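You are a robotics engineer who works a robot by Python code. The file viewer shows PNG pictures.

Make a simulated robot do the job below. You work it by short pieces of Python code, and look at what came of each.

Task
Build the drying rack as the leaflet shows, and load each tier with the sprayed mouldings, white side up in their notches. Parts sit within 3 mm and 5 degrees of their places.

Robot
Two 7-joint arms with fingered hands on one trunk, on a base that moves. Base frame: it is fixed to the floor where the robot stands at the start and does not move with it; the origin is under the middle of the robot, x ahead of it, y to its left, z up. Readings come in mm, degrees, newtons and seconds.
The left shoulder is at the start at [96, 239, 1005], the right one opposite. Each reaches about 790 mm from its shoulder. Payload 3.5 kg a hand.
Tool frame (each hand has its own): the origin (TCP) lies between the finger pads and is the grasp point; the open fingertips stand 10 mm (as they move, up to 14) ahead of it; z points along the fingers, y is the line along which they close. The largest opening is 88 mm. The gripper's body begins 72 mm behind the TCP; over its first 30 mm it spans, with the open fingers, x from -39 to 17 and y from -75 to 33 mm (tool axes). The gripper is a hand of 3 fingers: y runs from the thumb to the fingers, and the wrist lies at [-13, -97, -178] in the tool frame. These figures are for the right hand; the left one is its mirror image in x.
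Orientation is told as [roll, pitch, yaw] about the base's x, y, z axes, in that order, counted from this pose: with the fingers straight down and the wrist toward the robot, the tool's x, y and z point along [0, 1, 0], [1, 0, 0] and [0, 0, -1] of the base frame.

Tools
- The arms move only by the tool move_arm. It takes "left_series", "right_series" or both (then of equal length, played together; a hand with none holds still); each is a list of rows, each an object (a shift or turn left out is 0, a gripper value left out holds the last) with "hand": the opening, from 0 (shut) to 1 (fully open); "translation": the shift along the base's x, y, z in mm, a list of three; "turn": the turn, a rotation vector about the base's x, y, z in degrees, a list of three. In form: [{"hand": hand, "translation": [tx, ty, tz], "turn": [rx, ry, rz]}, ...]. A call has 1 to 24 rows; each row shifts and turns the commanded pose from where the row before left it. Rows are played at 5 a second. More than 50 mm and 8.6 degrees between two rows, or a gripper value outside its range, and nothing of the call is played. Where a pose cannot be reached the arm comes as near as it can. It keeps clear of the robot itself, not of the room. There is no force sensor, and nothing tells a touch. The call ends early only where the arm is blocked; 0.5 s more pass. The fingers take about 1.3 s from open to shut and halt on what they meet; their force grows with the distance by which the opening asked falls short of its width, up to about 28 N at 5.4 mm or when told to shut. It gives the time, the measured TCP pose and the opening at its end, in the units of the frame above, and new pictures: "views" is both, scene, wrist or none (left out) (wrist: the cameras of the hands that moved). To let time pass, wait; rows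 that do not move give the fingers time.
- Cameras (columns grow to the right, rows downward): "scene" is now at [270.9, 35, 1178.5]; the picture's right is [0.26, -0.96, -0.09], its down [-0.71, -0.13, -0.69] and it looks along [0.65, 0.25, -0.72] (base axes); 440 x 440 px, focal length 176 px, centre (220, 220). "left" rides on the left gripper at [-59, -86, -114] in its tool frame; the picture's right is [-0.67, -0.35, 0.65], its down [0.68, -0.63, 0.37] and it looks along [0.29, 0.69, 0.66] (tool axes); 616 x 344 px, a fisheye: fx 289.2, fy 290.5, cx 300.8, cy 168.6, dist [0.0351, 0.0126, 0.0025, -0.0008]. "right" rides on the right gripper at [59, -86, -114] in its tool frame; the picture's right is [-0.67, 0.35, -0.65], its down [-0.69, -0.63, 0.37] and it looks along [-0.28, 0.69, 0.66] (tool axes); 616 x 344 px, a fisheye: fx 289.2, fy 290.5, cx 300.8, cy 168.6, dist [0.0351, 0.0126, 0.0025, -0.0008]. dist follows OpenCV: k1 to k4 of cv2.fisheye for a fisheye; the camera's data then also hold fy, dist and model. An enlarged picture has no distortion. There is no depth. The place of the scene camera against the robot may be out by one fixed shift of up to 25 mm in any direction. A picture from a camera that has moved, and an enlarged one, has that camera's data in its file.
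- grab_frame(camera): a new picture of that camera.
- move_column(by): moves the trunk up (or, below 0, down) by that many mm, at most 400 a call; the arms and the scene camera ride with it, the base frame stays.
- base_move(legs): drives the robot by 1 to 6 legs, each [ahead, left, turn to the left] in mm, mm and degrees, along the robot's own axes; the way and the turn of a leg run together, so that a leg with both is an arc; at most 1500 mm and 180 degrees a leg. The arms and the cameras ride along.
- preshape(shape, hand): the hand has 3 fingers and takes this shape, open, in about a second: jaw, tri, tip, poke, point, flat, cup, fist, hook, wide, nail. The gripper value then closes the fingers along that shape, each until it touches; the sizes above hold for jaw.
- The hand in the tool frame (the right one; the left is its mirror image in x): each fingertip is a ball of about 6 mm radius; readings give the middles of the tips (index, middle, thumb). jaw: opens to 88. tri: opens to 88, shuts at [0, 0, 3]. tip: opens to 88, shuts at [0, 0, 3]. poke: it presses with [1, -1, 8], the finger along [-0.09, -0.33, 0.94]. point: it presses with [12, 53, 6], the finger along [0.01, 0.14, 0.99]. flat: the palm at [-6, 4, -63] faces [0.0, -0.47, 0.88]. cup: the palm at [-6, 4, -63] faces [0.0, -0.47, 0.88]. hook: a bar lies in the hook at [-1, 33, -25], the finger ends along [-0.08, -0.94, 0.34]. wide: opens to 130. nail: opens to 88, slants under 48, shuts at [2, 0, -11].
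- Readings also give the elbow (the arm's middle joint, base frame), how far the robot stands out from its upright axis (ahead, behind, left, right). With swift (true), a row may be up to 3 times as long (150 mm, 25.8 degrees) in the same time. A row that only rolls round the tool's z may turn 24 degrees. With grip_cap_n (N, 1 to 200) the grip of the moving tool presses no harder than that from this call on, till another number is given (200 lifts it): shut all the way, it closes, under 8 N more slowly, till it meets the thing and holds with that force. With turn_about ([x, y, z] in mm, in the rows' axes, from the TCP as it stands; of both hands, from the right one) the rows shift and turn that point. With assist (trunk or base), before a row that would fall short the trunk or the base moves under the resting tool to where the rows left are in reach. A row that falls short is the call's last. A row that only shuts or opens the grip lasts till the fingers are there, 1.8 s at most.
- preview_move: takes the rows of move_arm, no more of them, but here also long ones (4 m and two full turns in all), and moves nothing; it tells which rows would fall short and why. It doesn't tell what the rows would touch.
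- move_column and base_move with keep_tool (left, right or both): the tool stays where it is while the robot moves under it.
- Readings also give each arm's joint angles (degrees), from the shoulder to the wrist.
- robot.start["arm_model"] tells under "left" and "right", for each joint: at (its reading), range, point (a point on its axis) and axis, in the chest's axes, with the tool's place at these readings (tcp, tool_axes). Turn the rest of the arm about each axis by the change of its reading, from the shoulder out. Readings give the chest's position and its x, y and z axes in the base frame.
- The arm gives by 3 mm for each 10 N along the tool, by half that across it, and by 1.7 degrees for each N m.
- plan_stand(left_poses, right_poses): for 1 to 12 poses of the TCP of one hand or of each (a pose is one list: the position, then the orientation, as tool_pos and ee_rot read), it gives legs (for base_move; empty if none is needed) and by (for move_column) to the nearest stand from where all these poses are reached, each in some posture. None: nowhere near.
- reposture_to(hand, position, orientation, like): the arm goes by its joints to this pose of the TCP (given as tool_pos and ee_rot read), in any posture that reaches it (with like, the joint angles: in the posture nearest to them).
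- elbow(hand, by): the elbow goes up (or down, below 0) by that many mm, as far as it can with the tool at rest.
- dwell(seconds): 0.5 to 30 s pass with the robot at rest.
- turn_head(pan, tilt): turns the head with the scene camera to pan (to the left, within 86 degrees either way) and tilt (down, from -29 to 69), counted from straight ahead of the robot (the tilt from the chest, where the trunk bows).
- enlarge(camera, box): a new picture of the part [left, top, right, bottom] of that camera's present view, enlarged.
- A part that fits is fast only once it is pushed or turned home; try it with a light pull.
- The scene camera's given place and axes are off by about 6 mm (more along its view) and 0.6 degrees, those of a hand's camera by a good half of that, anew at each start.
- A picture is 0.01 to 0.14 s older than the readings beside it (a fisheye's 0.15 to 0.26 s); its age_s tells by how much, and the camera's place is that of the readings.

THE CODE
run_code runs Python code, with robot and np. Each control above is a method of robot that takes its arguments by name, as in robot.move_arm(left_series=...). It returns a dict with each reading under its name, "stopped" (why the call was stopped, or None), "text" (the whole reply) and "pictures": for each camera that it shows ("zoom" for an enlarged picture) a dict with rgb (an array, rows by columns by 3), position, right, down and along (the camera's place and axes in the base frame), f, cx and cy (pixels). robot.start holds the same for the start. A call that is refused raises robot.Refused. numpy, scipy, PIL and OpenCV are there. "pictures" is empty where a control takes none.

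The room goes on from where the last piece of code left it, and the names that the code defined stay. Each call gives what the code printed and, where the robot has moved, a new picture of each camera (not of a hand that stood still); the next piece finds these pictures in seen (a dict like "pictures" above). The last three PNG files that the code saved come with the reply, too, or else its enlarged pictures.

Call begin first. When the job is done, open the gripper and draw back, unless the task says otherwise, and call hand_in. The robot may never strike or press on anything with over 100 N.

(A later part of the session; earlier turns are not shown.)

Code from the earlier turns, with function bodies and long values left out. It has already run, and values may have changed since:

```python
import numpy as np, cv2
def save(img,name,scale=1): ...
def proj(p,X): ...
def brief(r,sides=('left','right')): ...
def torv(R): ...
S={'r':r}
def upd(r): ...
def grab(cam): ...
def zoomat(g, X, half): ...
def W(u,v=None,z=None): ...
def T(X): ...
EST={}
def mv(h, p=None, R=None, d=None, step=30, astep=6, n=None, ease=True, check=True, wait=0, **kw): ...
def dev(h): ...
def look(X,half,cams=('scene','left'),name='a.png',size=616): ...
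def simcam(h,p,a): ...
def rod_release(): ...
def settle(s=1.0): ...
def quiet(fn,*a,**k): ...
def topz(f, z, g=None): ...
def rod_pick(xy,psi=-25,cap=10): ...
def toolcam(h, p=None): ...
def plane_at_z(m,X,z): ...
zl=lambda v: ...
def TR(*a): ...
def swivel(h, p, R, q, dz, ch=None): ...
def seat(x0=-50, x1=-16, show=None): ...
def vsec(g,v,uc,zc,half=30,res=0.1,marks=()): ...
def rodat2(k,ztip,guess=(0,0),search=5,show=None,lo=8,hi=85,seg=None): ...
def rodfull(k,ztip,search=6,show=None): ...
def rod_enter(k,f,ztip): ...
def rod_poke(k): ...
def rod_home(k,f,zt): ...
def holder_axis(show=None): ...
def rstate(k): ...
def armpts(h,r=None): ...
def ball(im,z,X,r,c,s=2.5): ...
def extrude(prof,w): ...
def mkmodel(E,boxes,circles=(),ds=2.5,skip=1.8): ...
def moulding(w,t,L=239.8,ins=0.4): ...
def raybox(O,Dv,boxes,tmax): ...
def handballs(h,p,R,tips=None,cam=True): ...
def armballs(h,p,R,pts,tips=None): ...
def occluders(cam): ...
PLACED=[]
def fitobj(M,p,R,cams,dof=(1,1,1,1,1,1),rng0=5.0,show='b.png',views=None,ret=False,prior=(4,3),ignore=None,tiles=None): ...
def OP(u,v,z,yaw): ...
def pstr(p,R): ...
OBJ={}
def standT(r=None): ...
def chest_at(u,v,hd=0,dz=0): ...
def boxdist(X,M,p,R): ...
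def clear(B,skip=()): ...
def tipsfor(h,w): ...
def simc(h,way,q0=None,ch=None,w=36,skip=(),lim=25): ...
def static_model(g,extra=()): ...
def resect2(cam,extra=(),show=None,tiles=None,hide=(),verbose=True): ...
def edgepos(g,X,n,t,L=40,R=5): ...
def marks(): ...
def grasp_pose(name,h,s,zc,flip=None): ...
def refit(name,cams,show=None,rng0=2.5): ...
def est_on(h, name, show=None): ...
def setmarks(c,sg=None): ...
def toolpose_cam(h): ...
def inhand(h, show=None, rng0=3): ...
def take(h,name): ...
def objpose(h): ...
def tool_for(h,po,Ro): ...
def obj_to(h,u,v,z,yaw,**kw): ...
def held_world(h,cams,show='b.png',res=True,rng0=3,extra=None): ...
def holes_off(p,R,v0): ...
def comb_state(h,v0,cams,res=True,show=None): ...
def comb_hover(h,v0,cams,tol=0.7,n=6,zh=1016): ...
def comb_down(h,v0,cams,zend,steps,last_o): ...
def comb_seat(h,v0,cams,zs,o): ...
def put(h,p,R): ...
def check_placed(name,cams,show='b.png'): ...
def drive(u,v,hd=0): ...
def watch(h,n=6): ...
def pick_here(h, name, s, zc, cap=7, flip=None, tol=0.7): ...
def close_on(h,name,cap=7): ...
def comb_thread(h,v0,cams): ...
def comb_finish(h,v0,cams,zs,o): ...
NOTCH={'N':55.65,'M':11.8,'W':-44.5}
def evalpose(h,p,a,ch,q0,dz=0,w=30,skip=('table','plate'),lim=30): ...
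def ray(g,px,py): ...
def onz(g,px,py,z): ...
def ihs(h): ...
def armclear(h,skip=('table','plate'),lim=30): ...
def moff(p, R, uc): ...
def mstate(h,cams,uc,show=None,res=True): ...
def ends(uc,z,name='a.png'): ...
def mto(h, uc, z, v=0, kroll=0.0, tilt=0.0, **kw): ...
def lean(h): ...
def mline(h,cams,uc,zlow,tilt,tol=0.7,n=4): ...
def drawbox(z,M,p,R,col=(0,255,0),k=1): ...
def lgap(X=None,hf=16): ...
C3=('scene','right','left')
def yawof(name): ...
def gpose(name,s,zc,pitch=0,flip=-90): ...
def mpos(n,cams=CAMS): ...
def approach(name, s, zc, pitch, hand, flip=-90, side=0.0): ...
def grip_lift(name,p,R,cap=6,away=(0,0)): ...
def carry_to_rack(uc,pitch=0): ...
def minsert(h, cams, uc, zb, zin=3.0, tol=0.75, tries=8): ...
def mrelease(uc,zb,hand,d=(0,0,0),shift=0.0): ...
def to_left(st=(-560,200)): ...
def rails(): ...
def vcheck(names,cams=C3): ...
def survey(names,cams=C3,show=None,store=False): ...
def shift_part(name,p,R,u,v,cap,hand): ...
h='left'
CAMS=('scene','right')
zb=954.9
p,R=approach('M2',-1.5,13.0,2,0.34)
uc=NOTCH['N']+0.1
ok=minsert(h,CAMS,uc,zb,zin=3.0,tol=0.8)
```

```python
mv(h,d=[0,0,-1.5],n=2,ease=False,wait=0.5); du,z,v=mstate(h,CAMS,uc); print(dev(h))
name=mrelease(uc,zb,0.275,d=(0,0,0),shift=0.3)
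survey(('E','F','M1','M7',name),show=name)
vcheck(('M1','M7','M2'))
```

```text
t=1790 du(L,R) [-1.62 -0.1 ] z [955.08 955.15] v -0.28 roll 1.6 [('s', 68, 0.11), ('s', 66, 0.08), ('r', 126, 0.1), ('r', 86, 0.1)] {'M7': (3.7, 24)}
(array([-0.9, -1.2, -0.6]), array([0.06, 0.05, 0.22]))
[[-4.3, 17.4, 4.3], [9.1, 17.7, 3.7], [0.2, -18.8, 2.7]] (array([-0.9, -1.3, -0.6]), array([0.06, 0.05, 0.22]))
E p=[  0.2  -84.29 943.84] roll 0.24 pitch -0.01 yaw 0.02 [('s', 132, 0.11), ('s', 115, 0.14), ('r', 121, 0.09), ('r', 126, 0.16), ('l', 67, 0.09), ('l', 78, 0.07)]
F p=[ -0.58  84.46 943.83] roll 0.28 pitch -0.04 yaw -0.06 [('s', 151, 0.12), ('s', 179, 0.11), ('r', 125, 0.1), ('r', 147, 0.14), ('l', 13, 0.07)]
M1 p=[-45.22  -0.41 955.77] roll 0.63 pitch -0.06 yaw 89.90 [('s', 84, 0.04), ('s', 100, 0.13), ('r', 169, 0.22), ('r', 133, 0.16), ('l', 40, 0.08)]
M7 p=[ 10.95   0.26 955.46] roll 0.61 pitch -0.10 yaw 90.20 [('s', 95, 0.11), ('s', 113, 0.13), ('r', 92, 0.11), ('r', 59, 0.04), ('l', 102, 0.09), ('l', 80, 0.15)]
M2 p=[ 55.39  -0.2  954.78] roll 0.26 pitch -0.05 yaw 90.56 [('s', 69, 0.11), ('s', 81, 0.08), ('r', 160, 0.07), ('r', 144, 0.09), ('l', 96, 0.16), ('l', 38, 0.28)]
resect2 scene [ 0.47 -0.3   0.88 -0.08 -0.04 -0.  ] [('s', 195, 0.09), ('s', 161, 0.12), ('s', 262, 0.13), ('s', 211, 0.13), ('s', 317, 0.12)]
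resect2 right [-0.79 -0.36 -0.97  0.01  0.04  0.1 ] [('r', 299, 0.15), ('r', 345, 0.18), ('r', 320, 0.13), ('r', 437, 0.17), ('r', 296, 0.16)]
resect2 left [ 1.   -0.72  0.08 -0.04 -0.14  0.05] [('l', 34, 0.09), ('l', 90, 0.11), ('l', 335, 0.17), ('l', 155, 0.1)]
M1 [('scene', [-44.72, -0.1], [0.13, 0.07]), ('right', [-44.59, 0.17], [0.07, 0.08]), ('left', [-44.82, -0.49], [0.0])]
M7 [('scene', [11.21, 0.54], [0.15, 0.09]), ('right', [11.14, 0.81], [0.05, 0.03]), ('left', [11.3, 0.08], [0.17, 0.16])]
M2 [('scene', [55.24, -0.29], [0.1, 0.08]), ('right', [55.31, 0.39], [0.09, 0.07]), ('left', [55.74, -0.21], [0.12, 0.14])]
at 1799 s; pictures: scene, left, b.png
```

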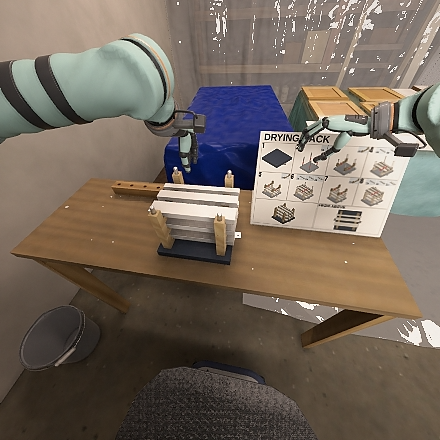

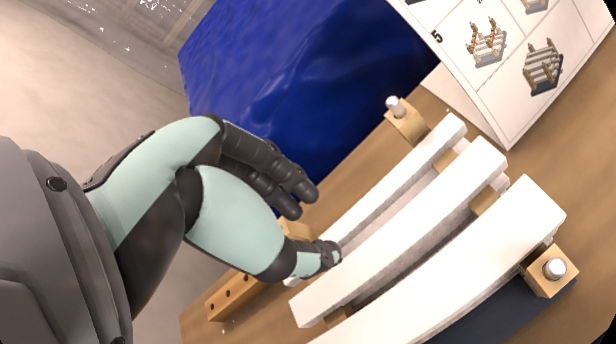

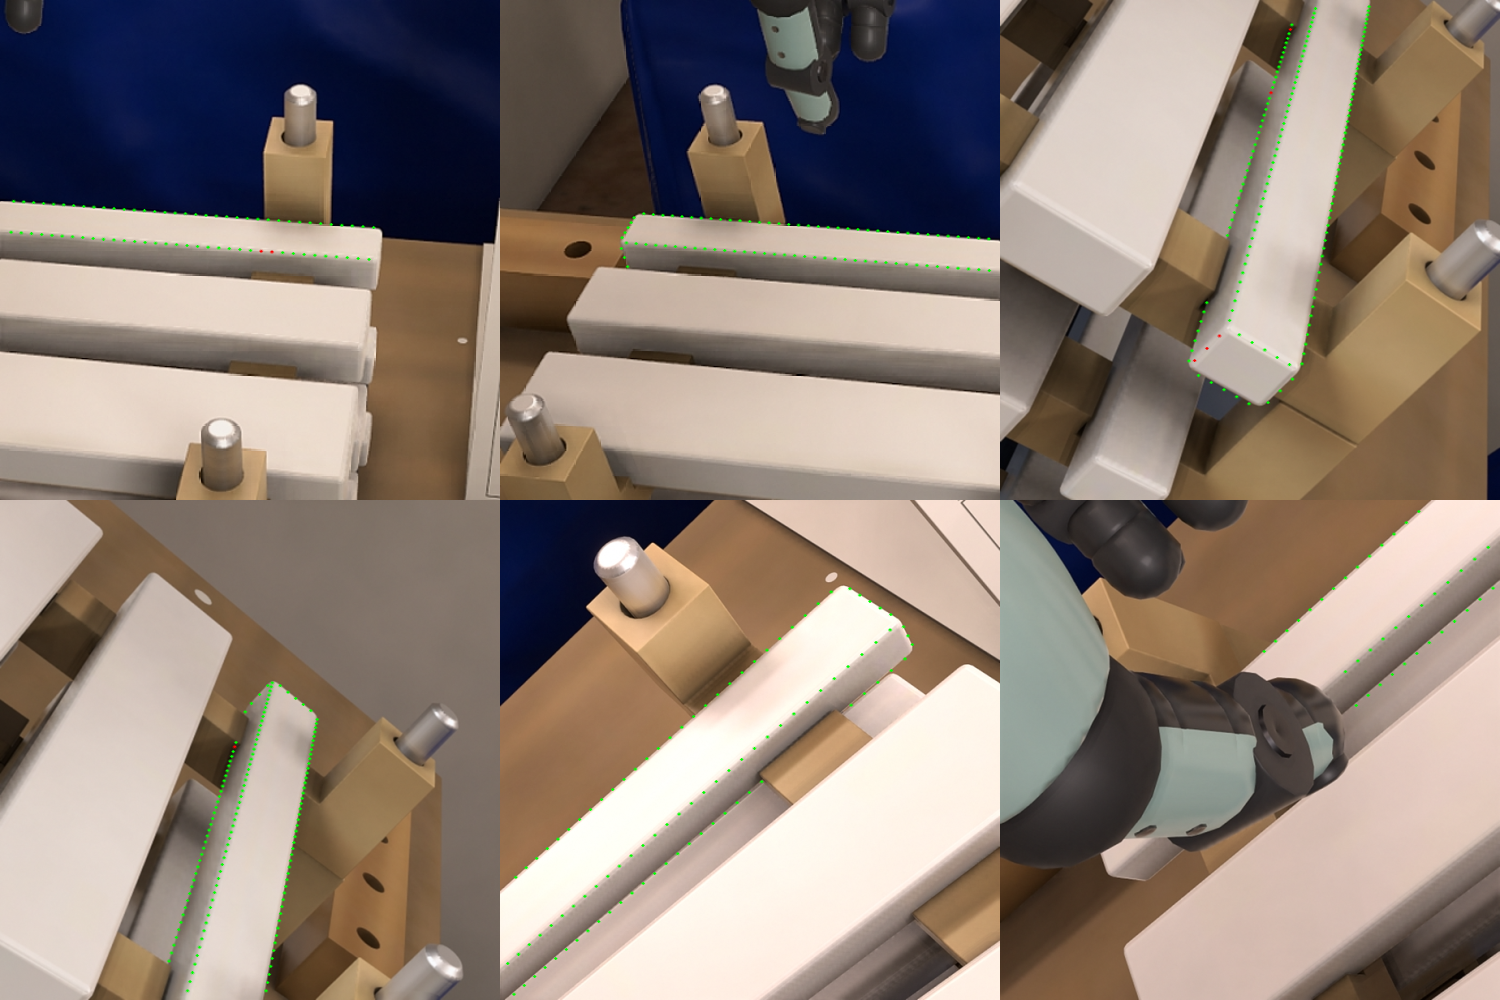

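```python
OBJ['M2']=(OBJ['M2'][0],)+OP(55.4,-0.1,954.8,90.5); OBJ['M1']=(OBJ['M1'][0],)+OP(-44.8,-0.2,955.2,89.9)
pts=np.array([[-100,-110,844],[100,-110,844],[-100,-110,1010],[100,-110,1010]],float)
for p,a in (((20,-270,1000),(72,-40)),((20,-280,980),(72,-45)),((0,-290,980),(75,-42))):
    g=simcam('right',p,a); print(p,a,T(g['position']).round(),proj(g,W(pts)).round().astype(int).tolist())
    simc('right',[(p,a)],lim=110)
save(np.zeros((8,8,3),np.uint8),'a.png')
```

```text
(20, -270, 1000) (72, -40) [ -81. -379. 1029.] [[53, 165], [201, 260], [159, 30], [298, 167]]
[  20. -270. 1000.] (72, -40) [ 49.  47. -23.  86. 133. -62. -40.] err 0.0 m 31 elb [-283. -561. 1004.] {'leaf': (101.2, 11)}
(20, -280, 980) (72, -45) [ -81. -391.  997.] [[54, 157], [201, 257], [168, 23], [297, 160]]
[  20. -280.  980.] (72, -45) [ 44.  44. -19.  84. 137. -64. -47.] err 0.0 m 27 elb [-296. -555.  979.] {'leaf': (90.8, 22)}
(0, -290, 980) (75, -42) [ -95. -405. 1004.] [[88, 162], [223, 257], [194, 40], [316, 168]]
[   0. -290.  980.] (75, -42) [ 43.  47. -20.  87. 139. -67. -45.] err 0.0 m 24 elb [-303. -569.  988.] {'leaf': (103.9, 11)}
at 1799 s; pictures: a.png
```

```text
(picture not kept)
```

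```python
mv('right',(30,-300,1060),(72,-35),step=20); mv('right',(30,-295,990),(72,-40),step=15,wait=0.5)
simc('left',[((-20,200,1085),(-40,-10)),((0,290,1060),(-65,-30)),((0,295,995),(-68,-40))],lim=110)
mv('left',(-20,200,1085),(-40,-10),step=25)
drive(-560,0); upd(robot.turn_head(pan=0,tilt=42)); print(T(EST['right'][0]).round(),armclear('right',lim=100)) if False else None
```

```text
[ -20.  200. 1085.] (-40, -10) [ 69.  95. -50.  98. 134. -60.  -6.] err 0.0 m 29 elb [-381.  373. 1208.] {'BL': (91.0, 11), 'FL': (76.2, 22), 'F': (90.3, 22), 'M1': (101.0, 22), 'M7': (105.3, 11)}
[  -0.  290. 1060.] (-65, -30) [  53.   71.  -15.   52.  164. -107.  -39.] err 0.0 m 0 elb [-323.  349. 1104.] {}
[ -0. 295. 995.] (-68, -40) [  50.   59.   -1.   38.  164. -120.  -44.] err 0.0 m 0 elb [-302.  322. 1057.] {}
stand [-558.     2.    -0.1]
at 1809 s; pictures: scene, right, left
```

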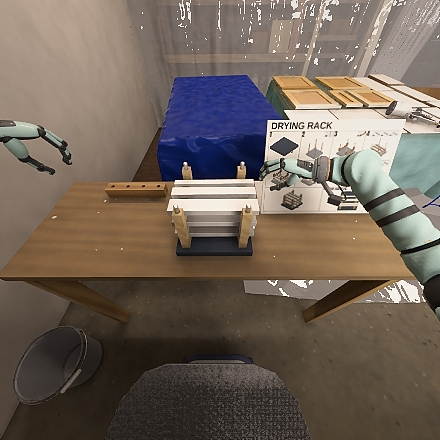

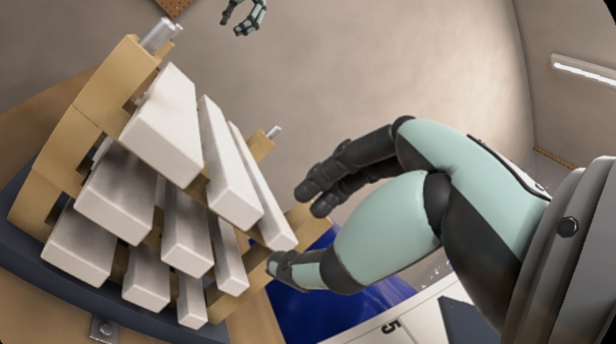

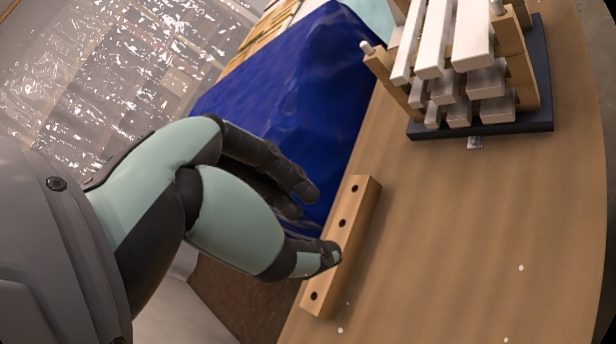

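```python
print(T(EST['right'][0]).round(),armclear('right',lim=60))
mv('right',d=[0,-130,0],step=15,wait=0.6); print(T(EST['right'][0]).round(),armclear('right',lim=100))
simc('left',[((0,300,1060),(-65,-30)),((20,295,995),(-70,-40))],lim=110)
mv('left',(0,300,1060),(-65,-30),step=20); mv('left',(20,295,995),(-70,-40),step=15,wait=0.7)
look((0,-110,915),105,cams=('right',),name='a.png',size=800); look((0,110,915),105,cams=('left',),name='c.png',size=800)
```

```text
[  24. -152.  989.] {'BR': (59.3, 11), 'E': (46.9, 0), 'M1': (50.0, 0), 'M7': (24.5, 0), 'M2': (29.5, 11)}
[  24. -282.  989.] {'leaf': (92.2, 11)}
[  -0.  300. 1060.] (-65, -30) [ 58.  80. -40.  82. 164. -67. -48.] err 0.0 m 0 elb [-344.  504. 1138.] {}
[ 20. 295. 995.] (-70, -40) [ 48.  62. -26.  67. 164. -80. -56.] err 0.0 m 0 elb [-319.  472. 1054.] {}
at 1817 s; pictures: scene, right, left, a.png, c.png
```

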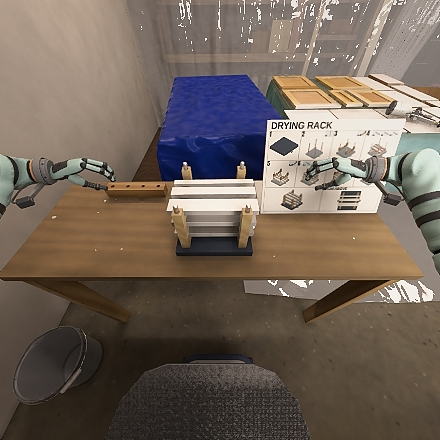

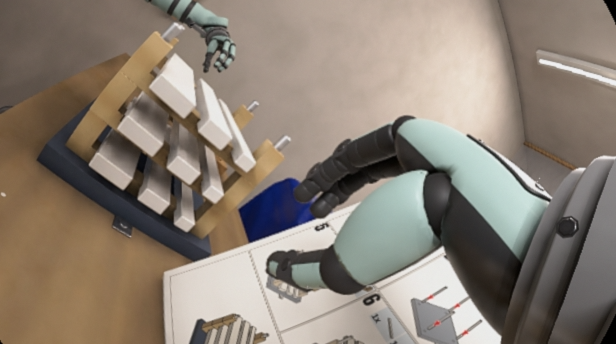

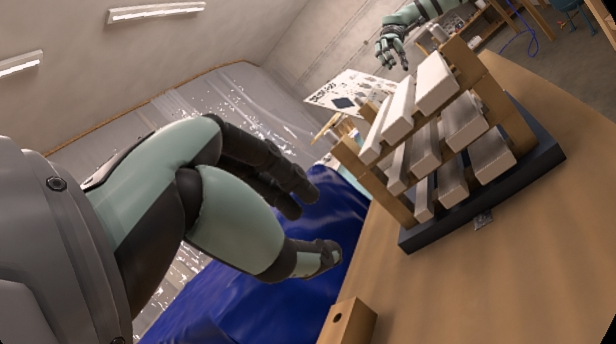

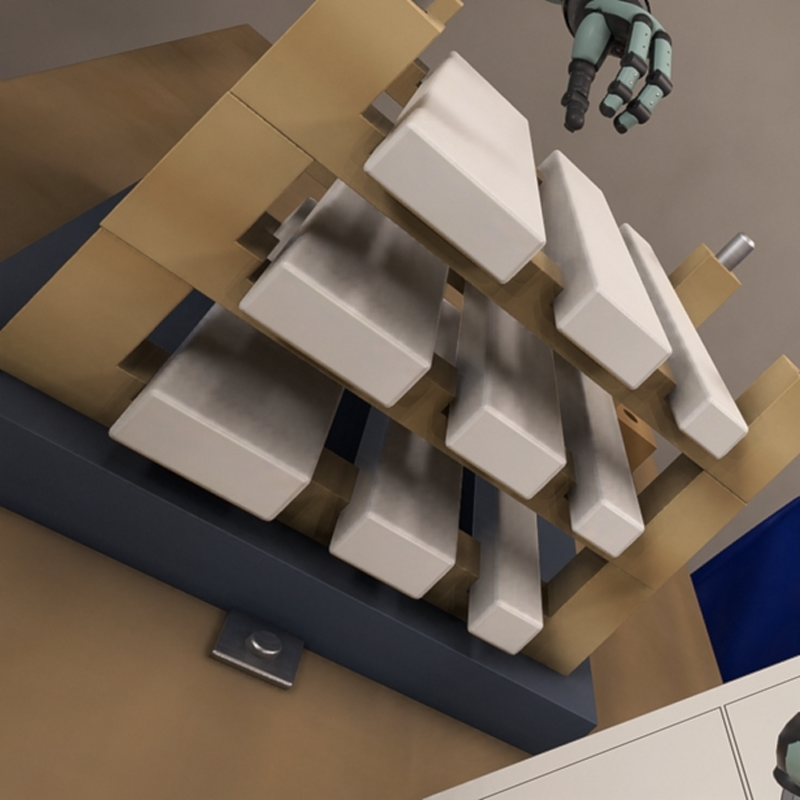

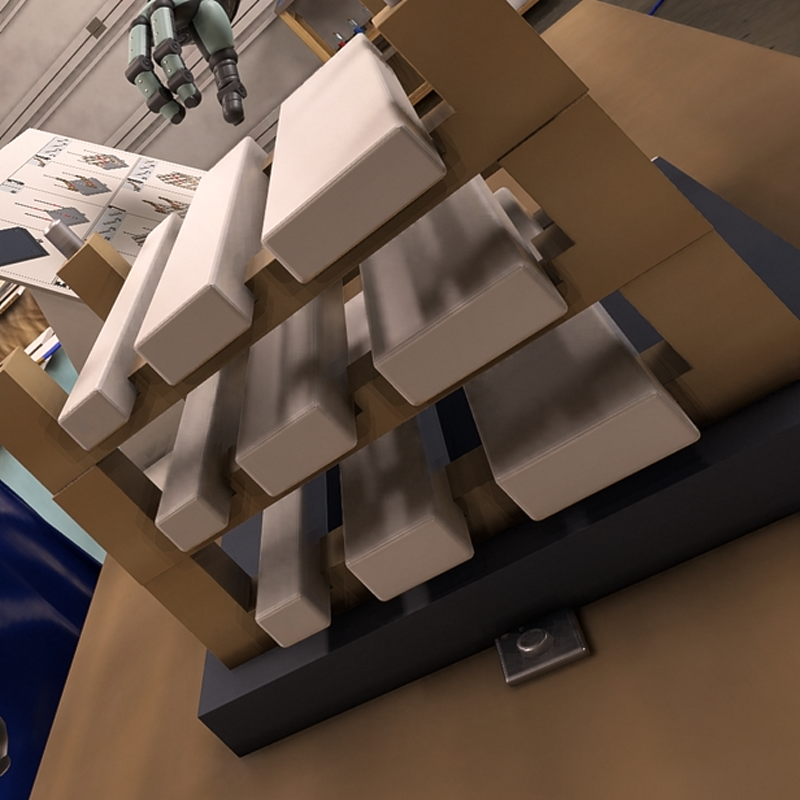

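```python
NOM={'A':(0,-84.9,843.9,0),'B':(0,84.9,843.9,0),'C':(0,-84.9,893.9,0),'D':(0,84.9,893.9,0),'E':(0,-84.9,943.9,0),'F':(0,84.9,943.9,0)}
for k,(n_,m_,w_) in enumerate((('M8','M9','M6'),('M5','M4','M3'),('M2','M7','M1'))):
    for n,key in ((n_,'N'),(m_,'M'),(w_,'W')): NOM[n]=(NOTCH[key],0,854.9+50*k,90)
PLACED[:]=list(OBJ.values())
for c in C3: resect2(c,extra=rails())
for n,x in NOM.items():
    M,p,R=OBJ[n]; PLACED[:]=[o for k,o in OBJ.items() if k!=n]
    p2,R2=fitobj(M,p,R,C3,rng0=2.5,show=None); d=T(p2)-x[:3]; a=torv(R2@OP(*x)[1].T)
    print(n,'off',d.round(1),'|%.1f|'%np.linalg.norm(d),'turn %.1f'%np.linalg.norm(a),[(i[0],i[1],i[2]) for i in S['fit'][0]])
ims=[]
for c,X in (('right',(0,-115,915)),('left',(0,115,915))):
    z=zoomat(grab(c),W(X),95); k=800/z['rgb'].shape[0]; im=cv2.resize(z['rgb'],None,fx=k,fy=k,interpolation=cv2.INTER_CUBIC); sg=np.sign(X[1])
    for n,x in NOM.items():
        if n[0]!='M': continue
        b=OBJ[n][0]['boxes'][0]; w2=b[1][1]; t=b[1][2]
        P=W(np.array([[x[0]+a_*w2,sg*120,x[2]+b_*t] for a_,b_ in((-1,0),(1,0),(1,1),(-1,1))])); uv=((proj(z,P)+0.5)*k-0.5)
        cv2.polylines(im,[np.round(uv*16).astype(np.int32)],True,(0,255,0),1,cv2.LINE_AA,4)
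    ims.append(im[:800,:800])
save(np.hstack(ims),'a.png')
```

```text
resect2 scene [ 0.35  0.05  0.6  -0.06  0.01 -0.02] [('s', 207, 0.12), ('s', 158, 0.15), ('s', 257, 0.13), ('s', 245, 0.13), ('s', 285, 0.11)]
resect2 right [-0.67  1.31  0.23  0.07  0.01  0.22] [('r', 134, 0.14), ('r', 252, 0.17), ('r', 157, 0.12), ('r', 255, 0.14), ('r', 196, 0.13)]
resect2 left [ 0.3  -0.71  0.7  -0.02 -0.1   0.08] [('l', 249, 0.16), ('l', 142, 0.21), ('l', 291, 0.14), ('l', 194, 0.11), ('l', 214, 0.12)]
A off [0.5 0.5 0.4] |0.8| turn 0.1 [('s', 44, 0.07), ('s', 6, 0.26), ('r', 76, 0.05), ('r', 81, 0.1), ('l', 10, 0.15)]
B off [ 0.6 -0.4  0.1] |0.7| turn 0.2 [('s', 76, 0.11), ('s', 10, 0.1), ('r', 17, 0.08), ('l', 68, 0.05), ('l', 84, 0.14)]
C off [-0.1  0.   0.2] |0.2| turn 0.2 [('s', 77, 0.1), ('s', 5, 0.04), ('r', 94, 0.06), ('r', 81, 0.07), ('l', 5, 0.35), ('l', 4, 0.43)]
D off [0.3 0.5 0.3] |0.6| turn 0.1 [('s', 69, 0.13), ('s', 5, 0.03), ('r', 6, 0.13), ('r', 4, 0.11), ('l', 93, 0.13), ('l', 92, 0.09)]
E off [0.1 0.4 0.1] |0.5| turn 0.0 [('s', 141, 0.19), ('s', 110, 0.14), ('r', 70, 0.07), ('r', 78, 0.17), ('l', 21, 0.12), ('l', 39, 0.19)]
F off [-0.7 -0.5  0.1] |0.8| turn 0.1 [('s', 143, 0.11), ('s', 155, 0.12), ('r', 15, 0.12), ('r', 35, 0.12), ('l', 101, 0.14), ('l', 82, 0.12)]
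M8 off [-0.   3.5 -0.1] |3.5| turn 1.7 [('r', 73, 0.1), ('r', 35, 0.09), ('l', 35, 0.11), ('l', 71, 0.11)]
M9 off [-0.1  0.7  0.6] |1.0| turn 1.9 [('r', 82, 0.1), ('r', 44, 0.08), ('l', 47, 0.07), ('l', 78, 0.12)]
M6 off [ 0.6 -0.2  0.3] |0.7| turn 2.6 [('s', 66, 0.11), ('s', 62, 0.11), ('r', 47, 0.13), ('r', 22, 0.05), ('l', 27, 0.05), ('l', 46, 0.09)]
M5 off [-0.3  2.2  0.3] |2.3| turn 0.8 [('r', 79, 0.05), ('r', 47, 0.02), ('l', 46, 0.07), ('l', 76, 0.07)]
M4 off [2.  0.  0.1] |2.0| turn 2.5 [('r', 113, 0.07), ('r', 86, 0.08), ('l', 82, 0.11), ('l', 110, 0.21)]
M3 off [ 1.  -0.8  0.3] |1.3| turn 2.2 [('s', 62, 0.19), ('s', 61, 0.21), ('r', 58, 0.15), ('r', 45, 0.17), ('l', 46, 0.19), ('l', 53, 0.19)]
M2 off [-0.4 -0.2  0.1] |0.5| turn 0.5 [('s', 77, 0.21), ('s', 74, 0.15), ('r', 112, 0.11), ('r', 93, 0.11), ('l', 129, 0.07), ('l', 145, 0.07)]
M7 off [-0.5  0.2  0.3] |0.6| turn 2.3 [('s', 109, 0.11), ('s', 91, 0.12), ('r', 106, 0.09), ('r', 95, 0.09), ('l', 105, 0.09), ('l', 115, 0.09)]
M1 off [-0.2 -0.3  0.2] |0.4| turn 0.5 [('s', 100, 0.14), ('s', 99, 0.13), ('r', 38, 0.21), ('r', 35, 0.17), ('l', 41, 0.03), ('l', 43, 0.07)]
at 1817 s; pictures: a.png
```

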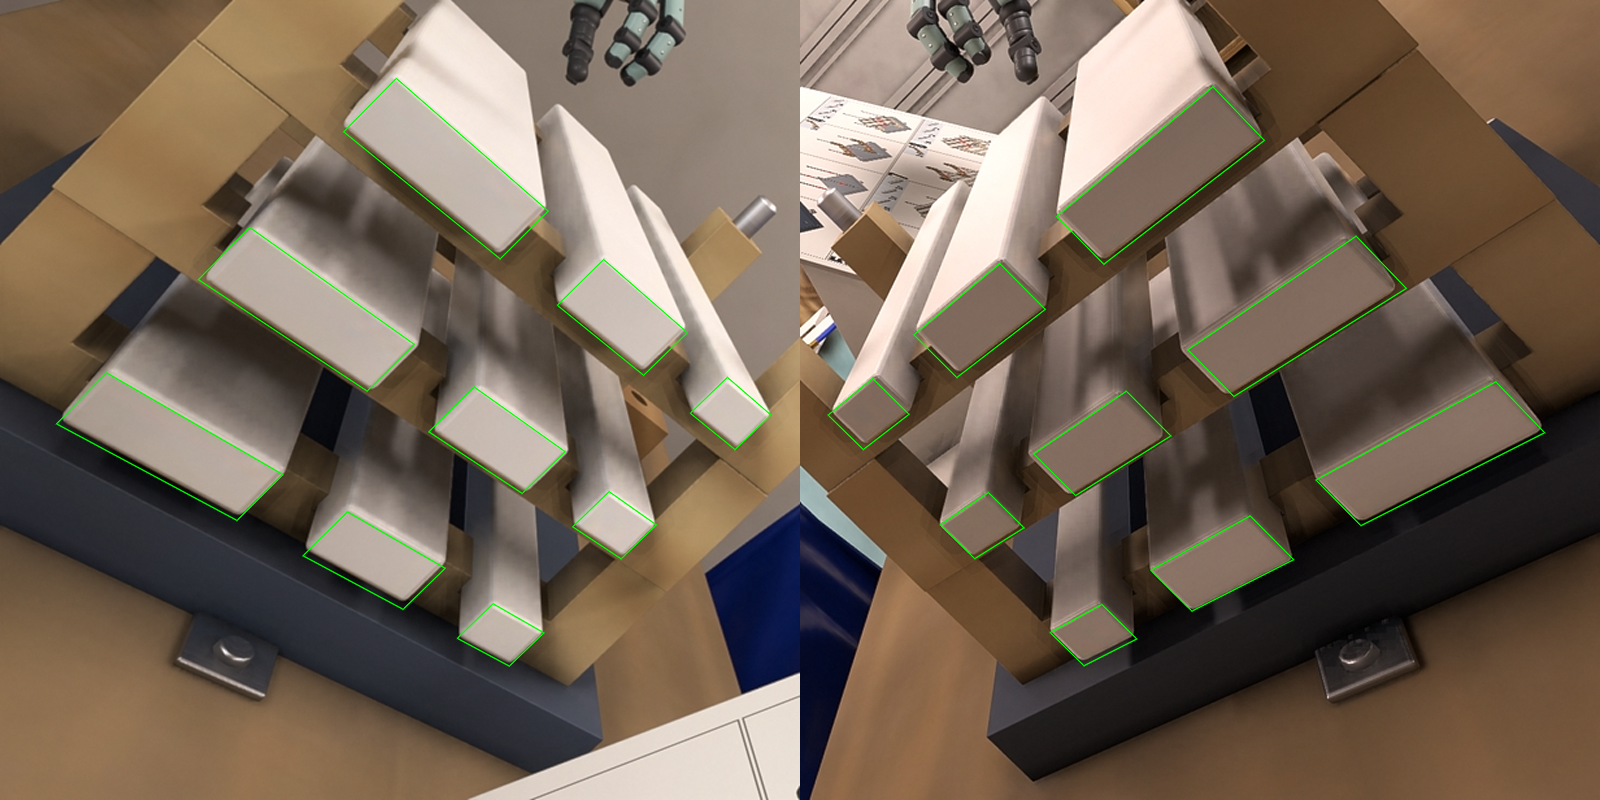

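```python
mv('right',(0,-320,1090),(65,-25),step=20); mv('left',(-20,330,1090),(-55,-20),step=20,wait=0.5)
print(T(EST['right'][0]).round(),T(EST['left'][0]).round())
drive(-540,-210); upd(robot.turn_head(pan=10,tilt=42)); settle(0.6)
PLACED[:]=list(OBJ.values()); resect2('scene',extra=rails()); g=grab('scene'); print(T(g['position']).round())
z=zoomat(g,W(5,-120,915),70); k=1100/z['rgb'].shape[0]; im=cv2.resize(z['rgb'],None,fx=k,fy=k,interpolation=cv2.INTER_CUBIC); raw=im.copy()
for n,x in NOM.items():
    if n[0]!='M': continue
    b=OBJ[n][0]['boxes'][0]; w2=b[1][1]; t=b[1][2]
    P=W(np.array([[x[0]+a_*w2,-120,x[2]+b_*t] for a_,b_ in((-1,0),(1,0),(1,1),(-1,1))])); uv=((proj(z,P)+0.5)*k-0.5)
    cv2.polylines(im,[np.round(uv*16).astype(np.int32)],True,(0,255,0),1,cv2.LINE_AA,4)
print('px per mm in v',np.diff(proj(z,W(np.array([[55,-120,860.],[55,-121,860.]]))),axis=0)*k)
save(np.hstack([raw[:,300:800],im[:,300:800]]),'a.png')
```

```text
[  -0. -320. 1090.] [ -20.  330. 1090.]
stand [-538.9 -213.    -0.1]
resect2 scene [ 0.45 -0.31  0.53 -0.04 -0.05 -0.01] [('s', 176, 0.15), ('s', 212, 0.14), ('s', 265, 0.13), ('s', 290, 0.13), ('s', 353, 0.16)]
[-354. -216. 1306.]
px per mm in v [[4.94  0.524]]
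at 1825 s; pictures: scene, right, left, a.png
```

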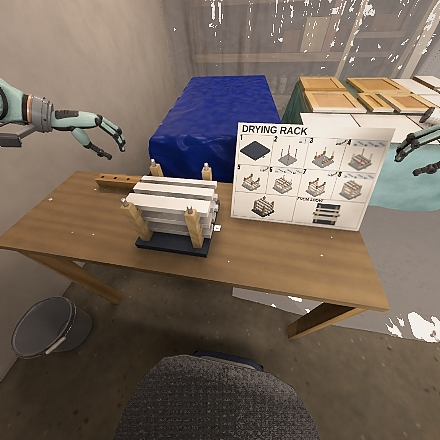

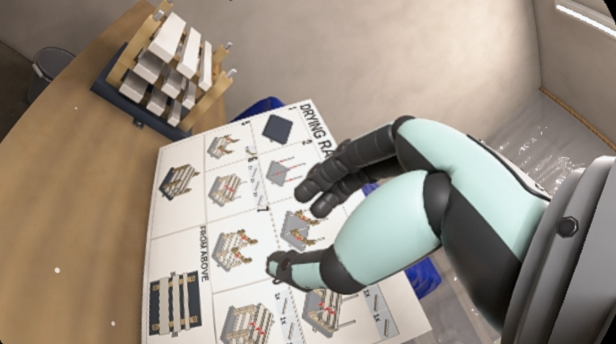

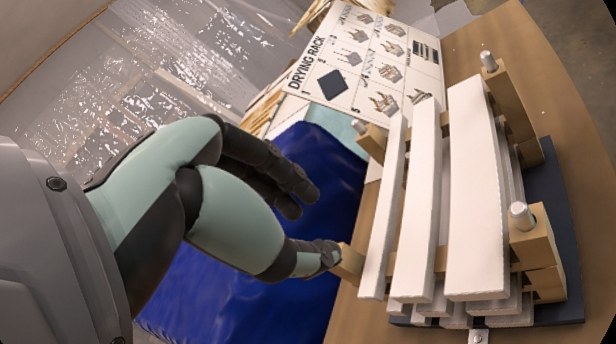

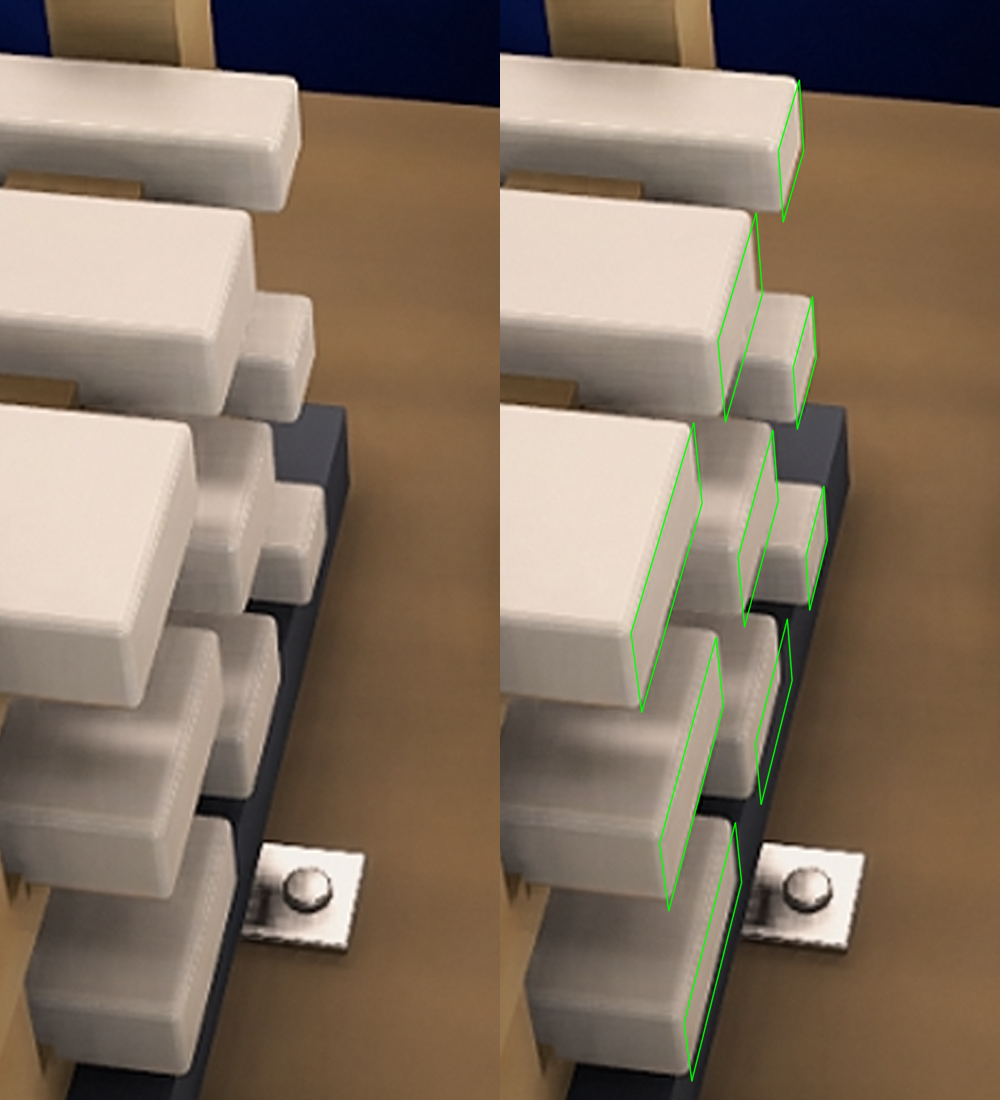

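```python
print(standT())
brief(S['r'])
```

```text
[-538.918 -213.063   -0.09 ]
t=1825.3 stopped=None base=[171.7, -132.0, 7.9] chest=[188.0, -128.9, 1141.7]
 left pos=[658.1, 269.7, 1090.1] rot=[-0.1, -19.7, -46.8] w=23.0 q=[46.5, 76.2, -11.1, 89.9, 137.7, -80.6, -13.9] elbow=[296.0, 398.3, 1108.3]
 right pos=[769.2, -370.6, 1090.7] rot=[0.1, -25.0, 72.9] w=29.6 q=[52.2, 67.7, -10.4, 78.0, 145.3, -92.2, -21.8] elbow=[475.3, -578.3, 1091.7]
at 1825 s; pictures: none, as the robot has not moved
```

```python
r=upd(robot.move_arm(left_series=[{"hand":1.0},{"hand":1.0}],right_series=[{"hand":1.0},{"hand":1.0}],grip_cap_n=200))
settle(0.7)
brief(S['r'])
print(list(OBJ.keys()))
print(NOM if len(str(NOM))<3000 else list(NOM.keys()))
look((0,0,900),190,cams=('scene',),name='a.png',size=900)
```

```text
t=1831.8 stopped=None base=[171.7, -132.0, 7.9] chest=[188.0, -128.9, 1141.7]
 left pos=[658.1, 269.7, 1090.1] rot=[-0.1, -19.7, -46.8] w=81.5 q=[46.5, 76.2, -11.1, 89.9, 137.7, -80.6, -13.9] elbow=[296.0, 398.3, 1108.3]
 right pos=[769.1, -370.6, 1090.7] rot=[0.1, -25.0, 72.9] w=80.6 q=[52.2, 67.7, -10.4, 78.0, 145.3, -92.2, -21.8] elbow=[475.3, -578.3, 1091.7]
['A', 'B', 'M8', 'M9', 'M6', 'C', 'D', 'M4', 'M5', 'M3', 'F', 'E', 'M1', 'M7', 'M2']
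{'A': (0, -84.9, 843.9, 0), 'B': (0, 84.9, 843.9, 0), 'C': (0, -84.9, 893.9, 0), 'D': (0, 84.9, 893.9, 0), 'E': (0, -84.9, 943.9, 0), 'F': (0, 84.9, 943.9, 0), 'M8': (55.65, 0, 854.9, 90), 'M9': (11.8, 0, 854.9, 90), 'M6': (-44.5, 0, 854.9, 90), 'M5': (55.65, 0, 904.9, 90), 'M4': (11.8, 0, 904.9, 90), 'M3': (-44.5, 0, 904.9, 90), 'M2': (55.65, 0, 954.9, 90), 'M7': (11.8, 0, 954.9, 90), 'M1': (-44.5, 0, 954.9, 90)}
at 1833 s; pictures: scene, right, left, a.png
```

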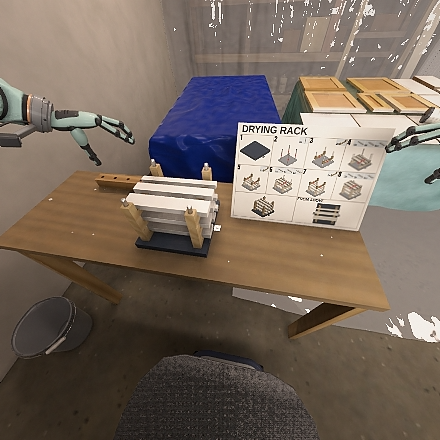

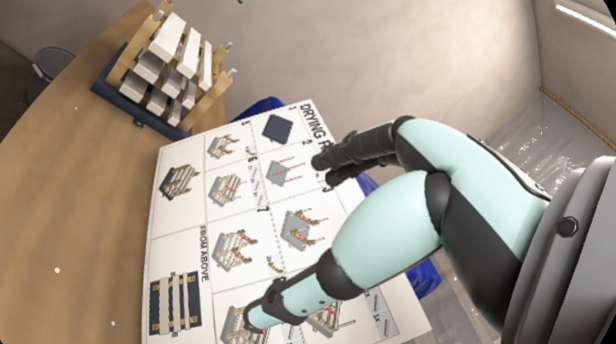

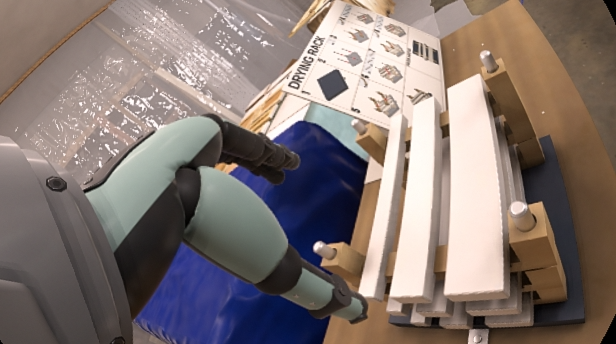

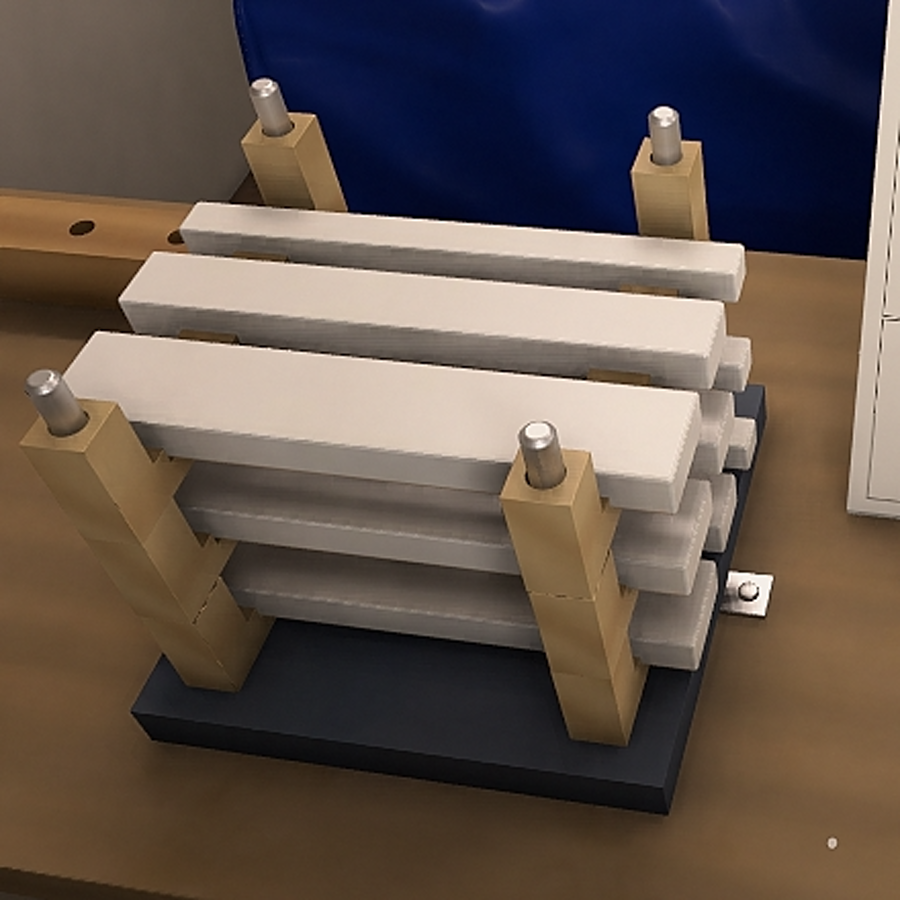

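```python
drive(-660,-213)
brief(S['r'])
z=grab('scene')
look((0,0,900),190,cams=('scene',),name='a.png',size=900)
```

```text
stand [-663.7 -210.7    0.3]
t=1838.2 stopped=None base=[47.8, -147.0, 8.3] chest=[67.0, -147.4, 1141.0]
 left pos=[534.6, 253.9, 1090.4] rot=[-0.1, -19.8, -46.5] w=81.5 q=[46.5, 76.3, -11.1, 89.9, 137.7, -80.6, -13.9] elbow=[171.8, 384.9, 1111.9]
 right pos=[647.5, -386.6, 1091.8] rot=[0.1, -25.0, 73.0] w=80.6 q=[52.2, 67.7, -10.4, 78.0, 145.3, -92.2, -21.8] elbow=[354.3, -598.1, 1090.9]
at 1841 s; pictures: scene, right, left, a.png
```

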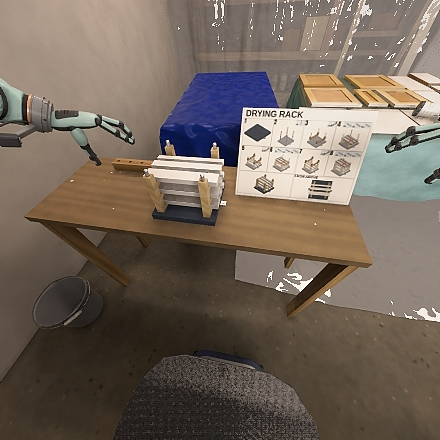

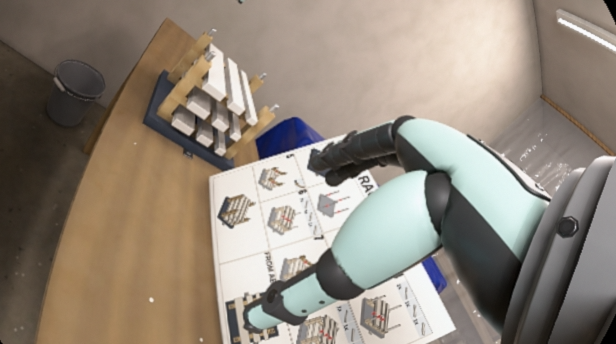

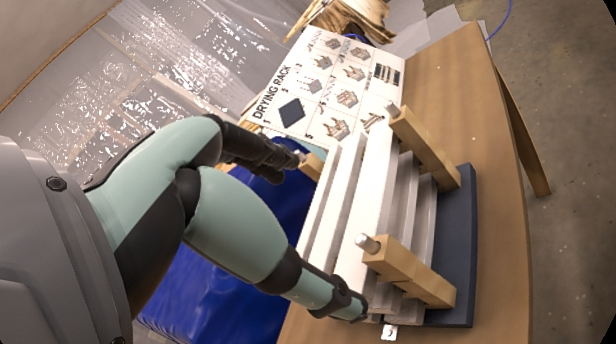

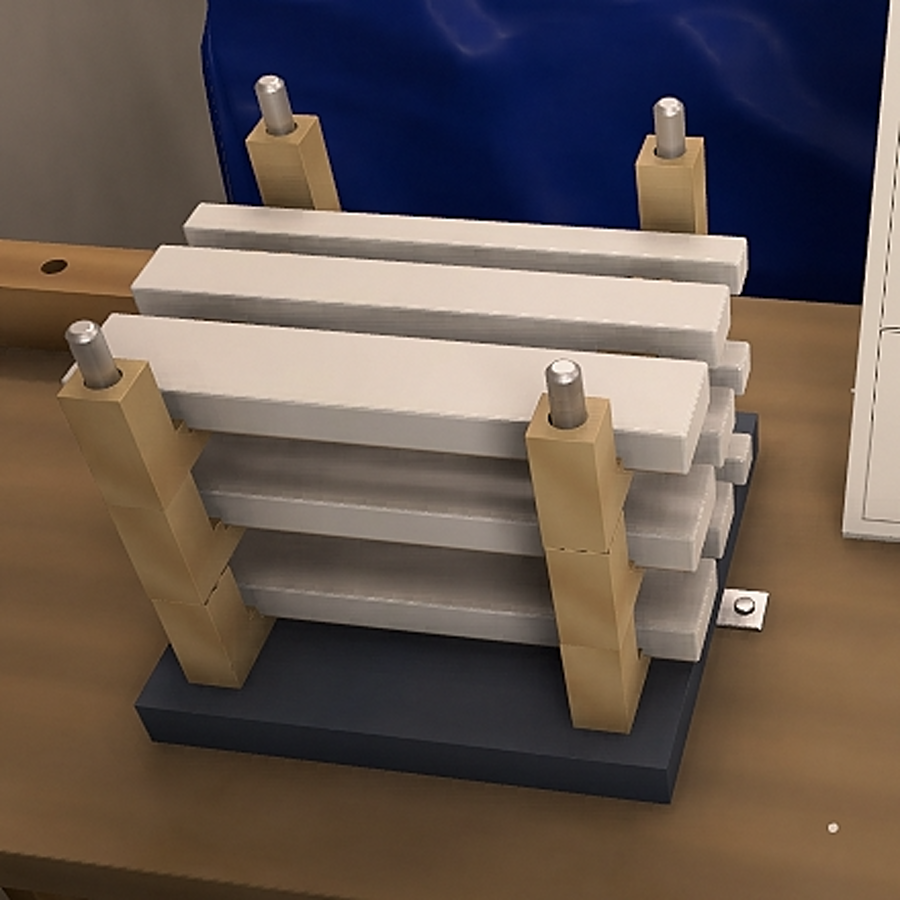

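Request:
hand_in()

```text
Handed in.
```

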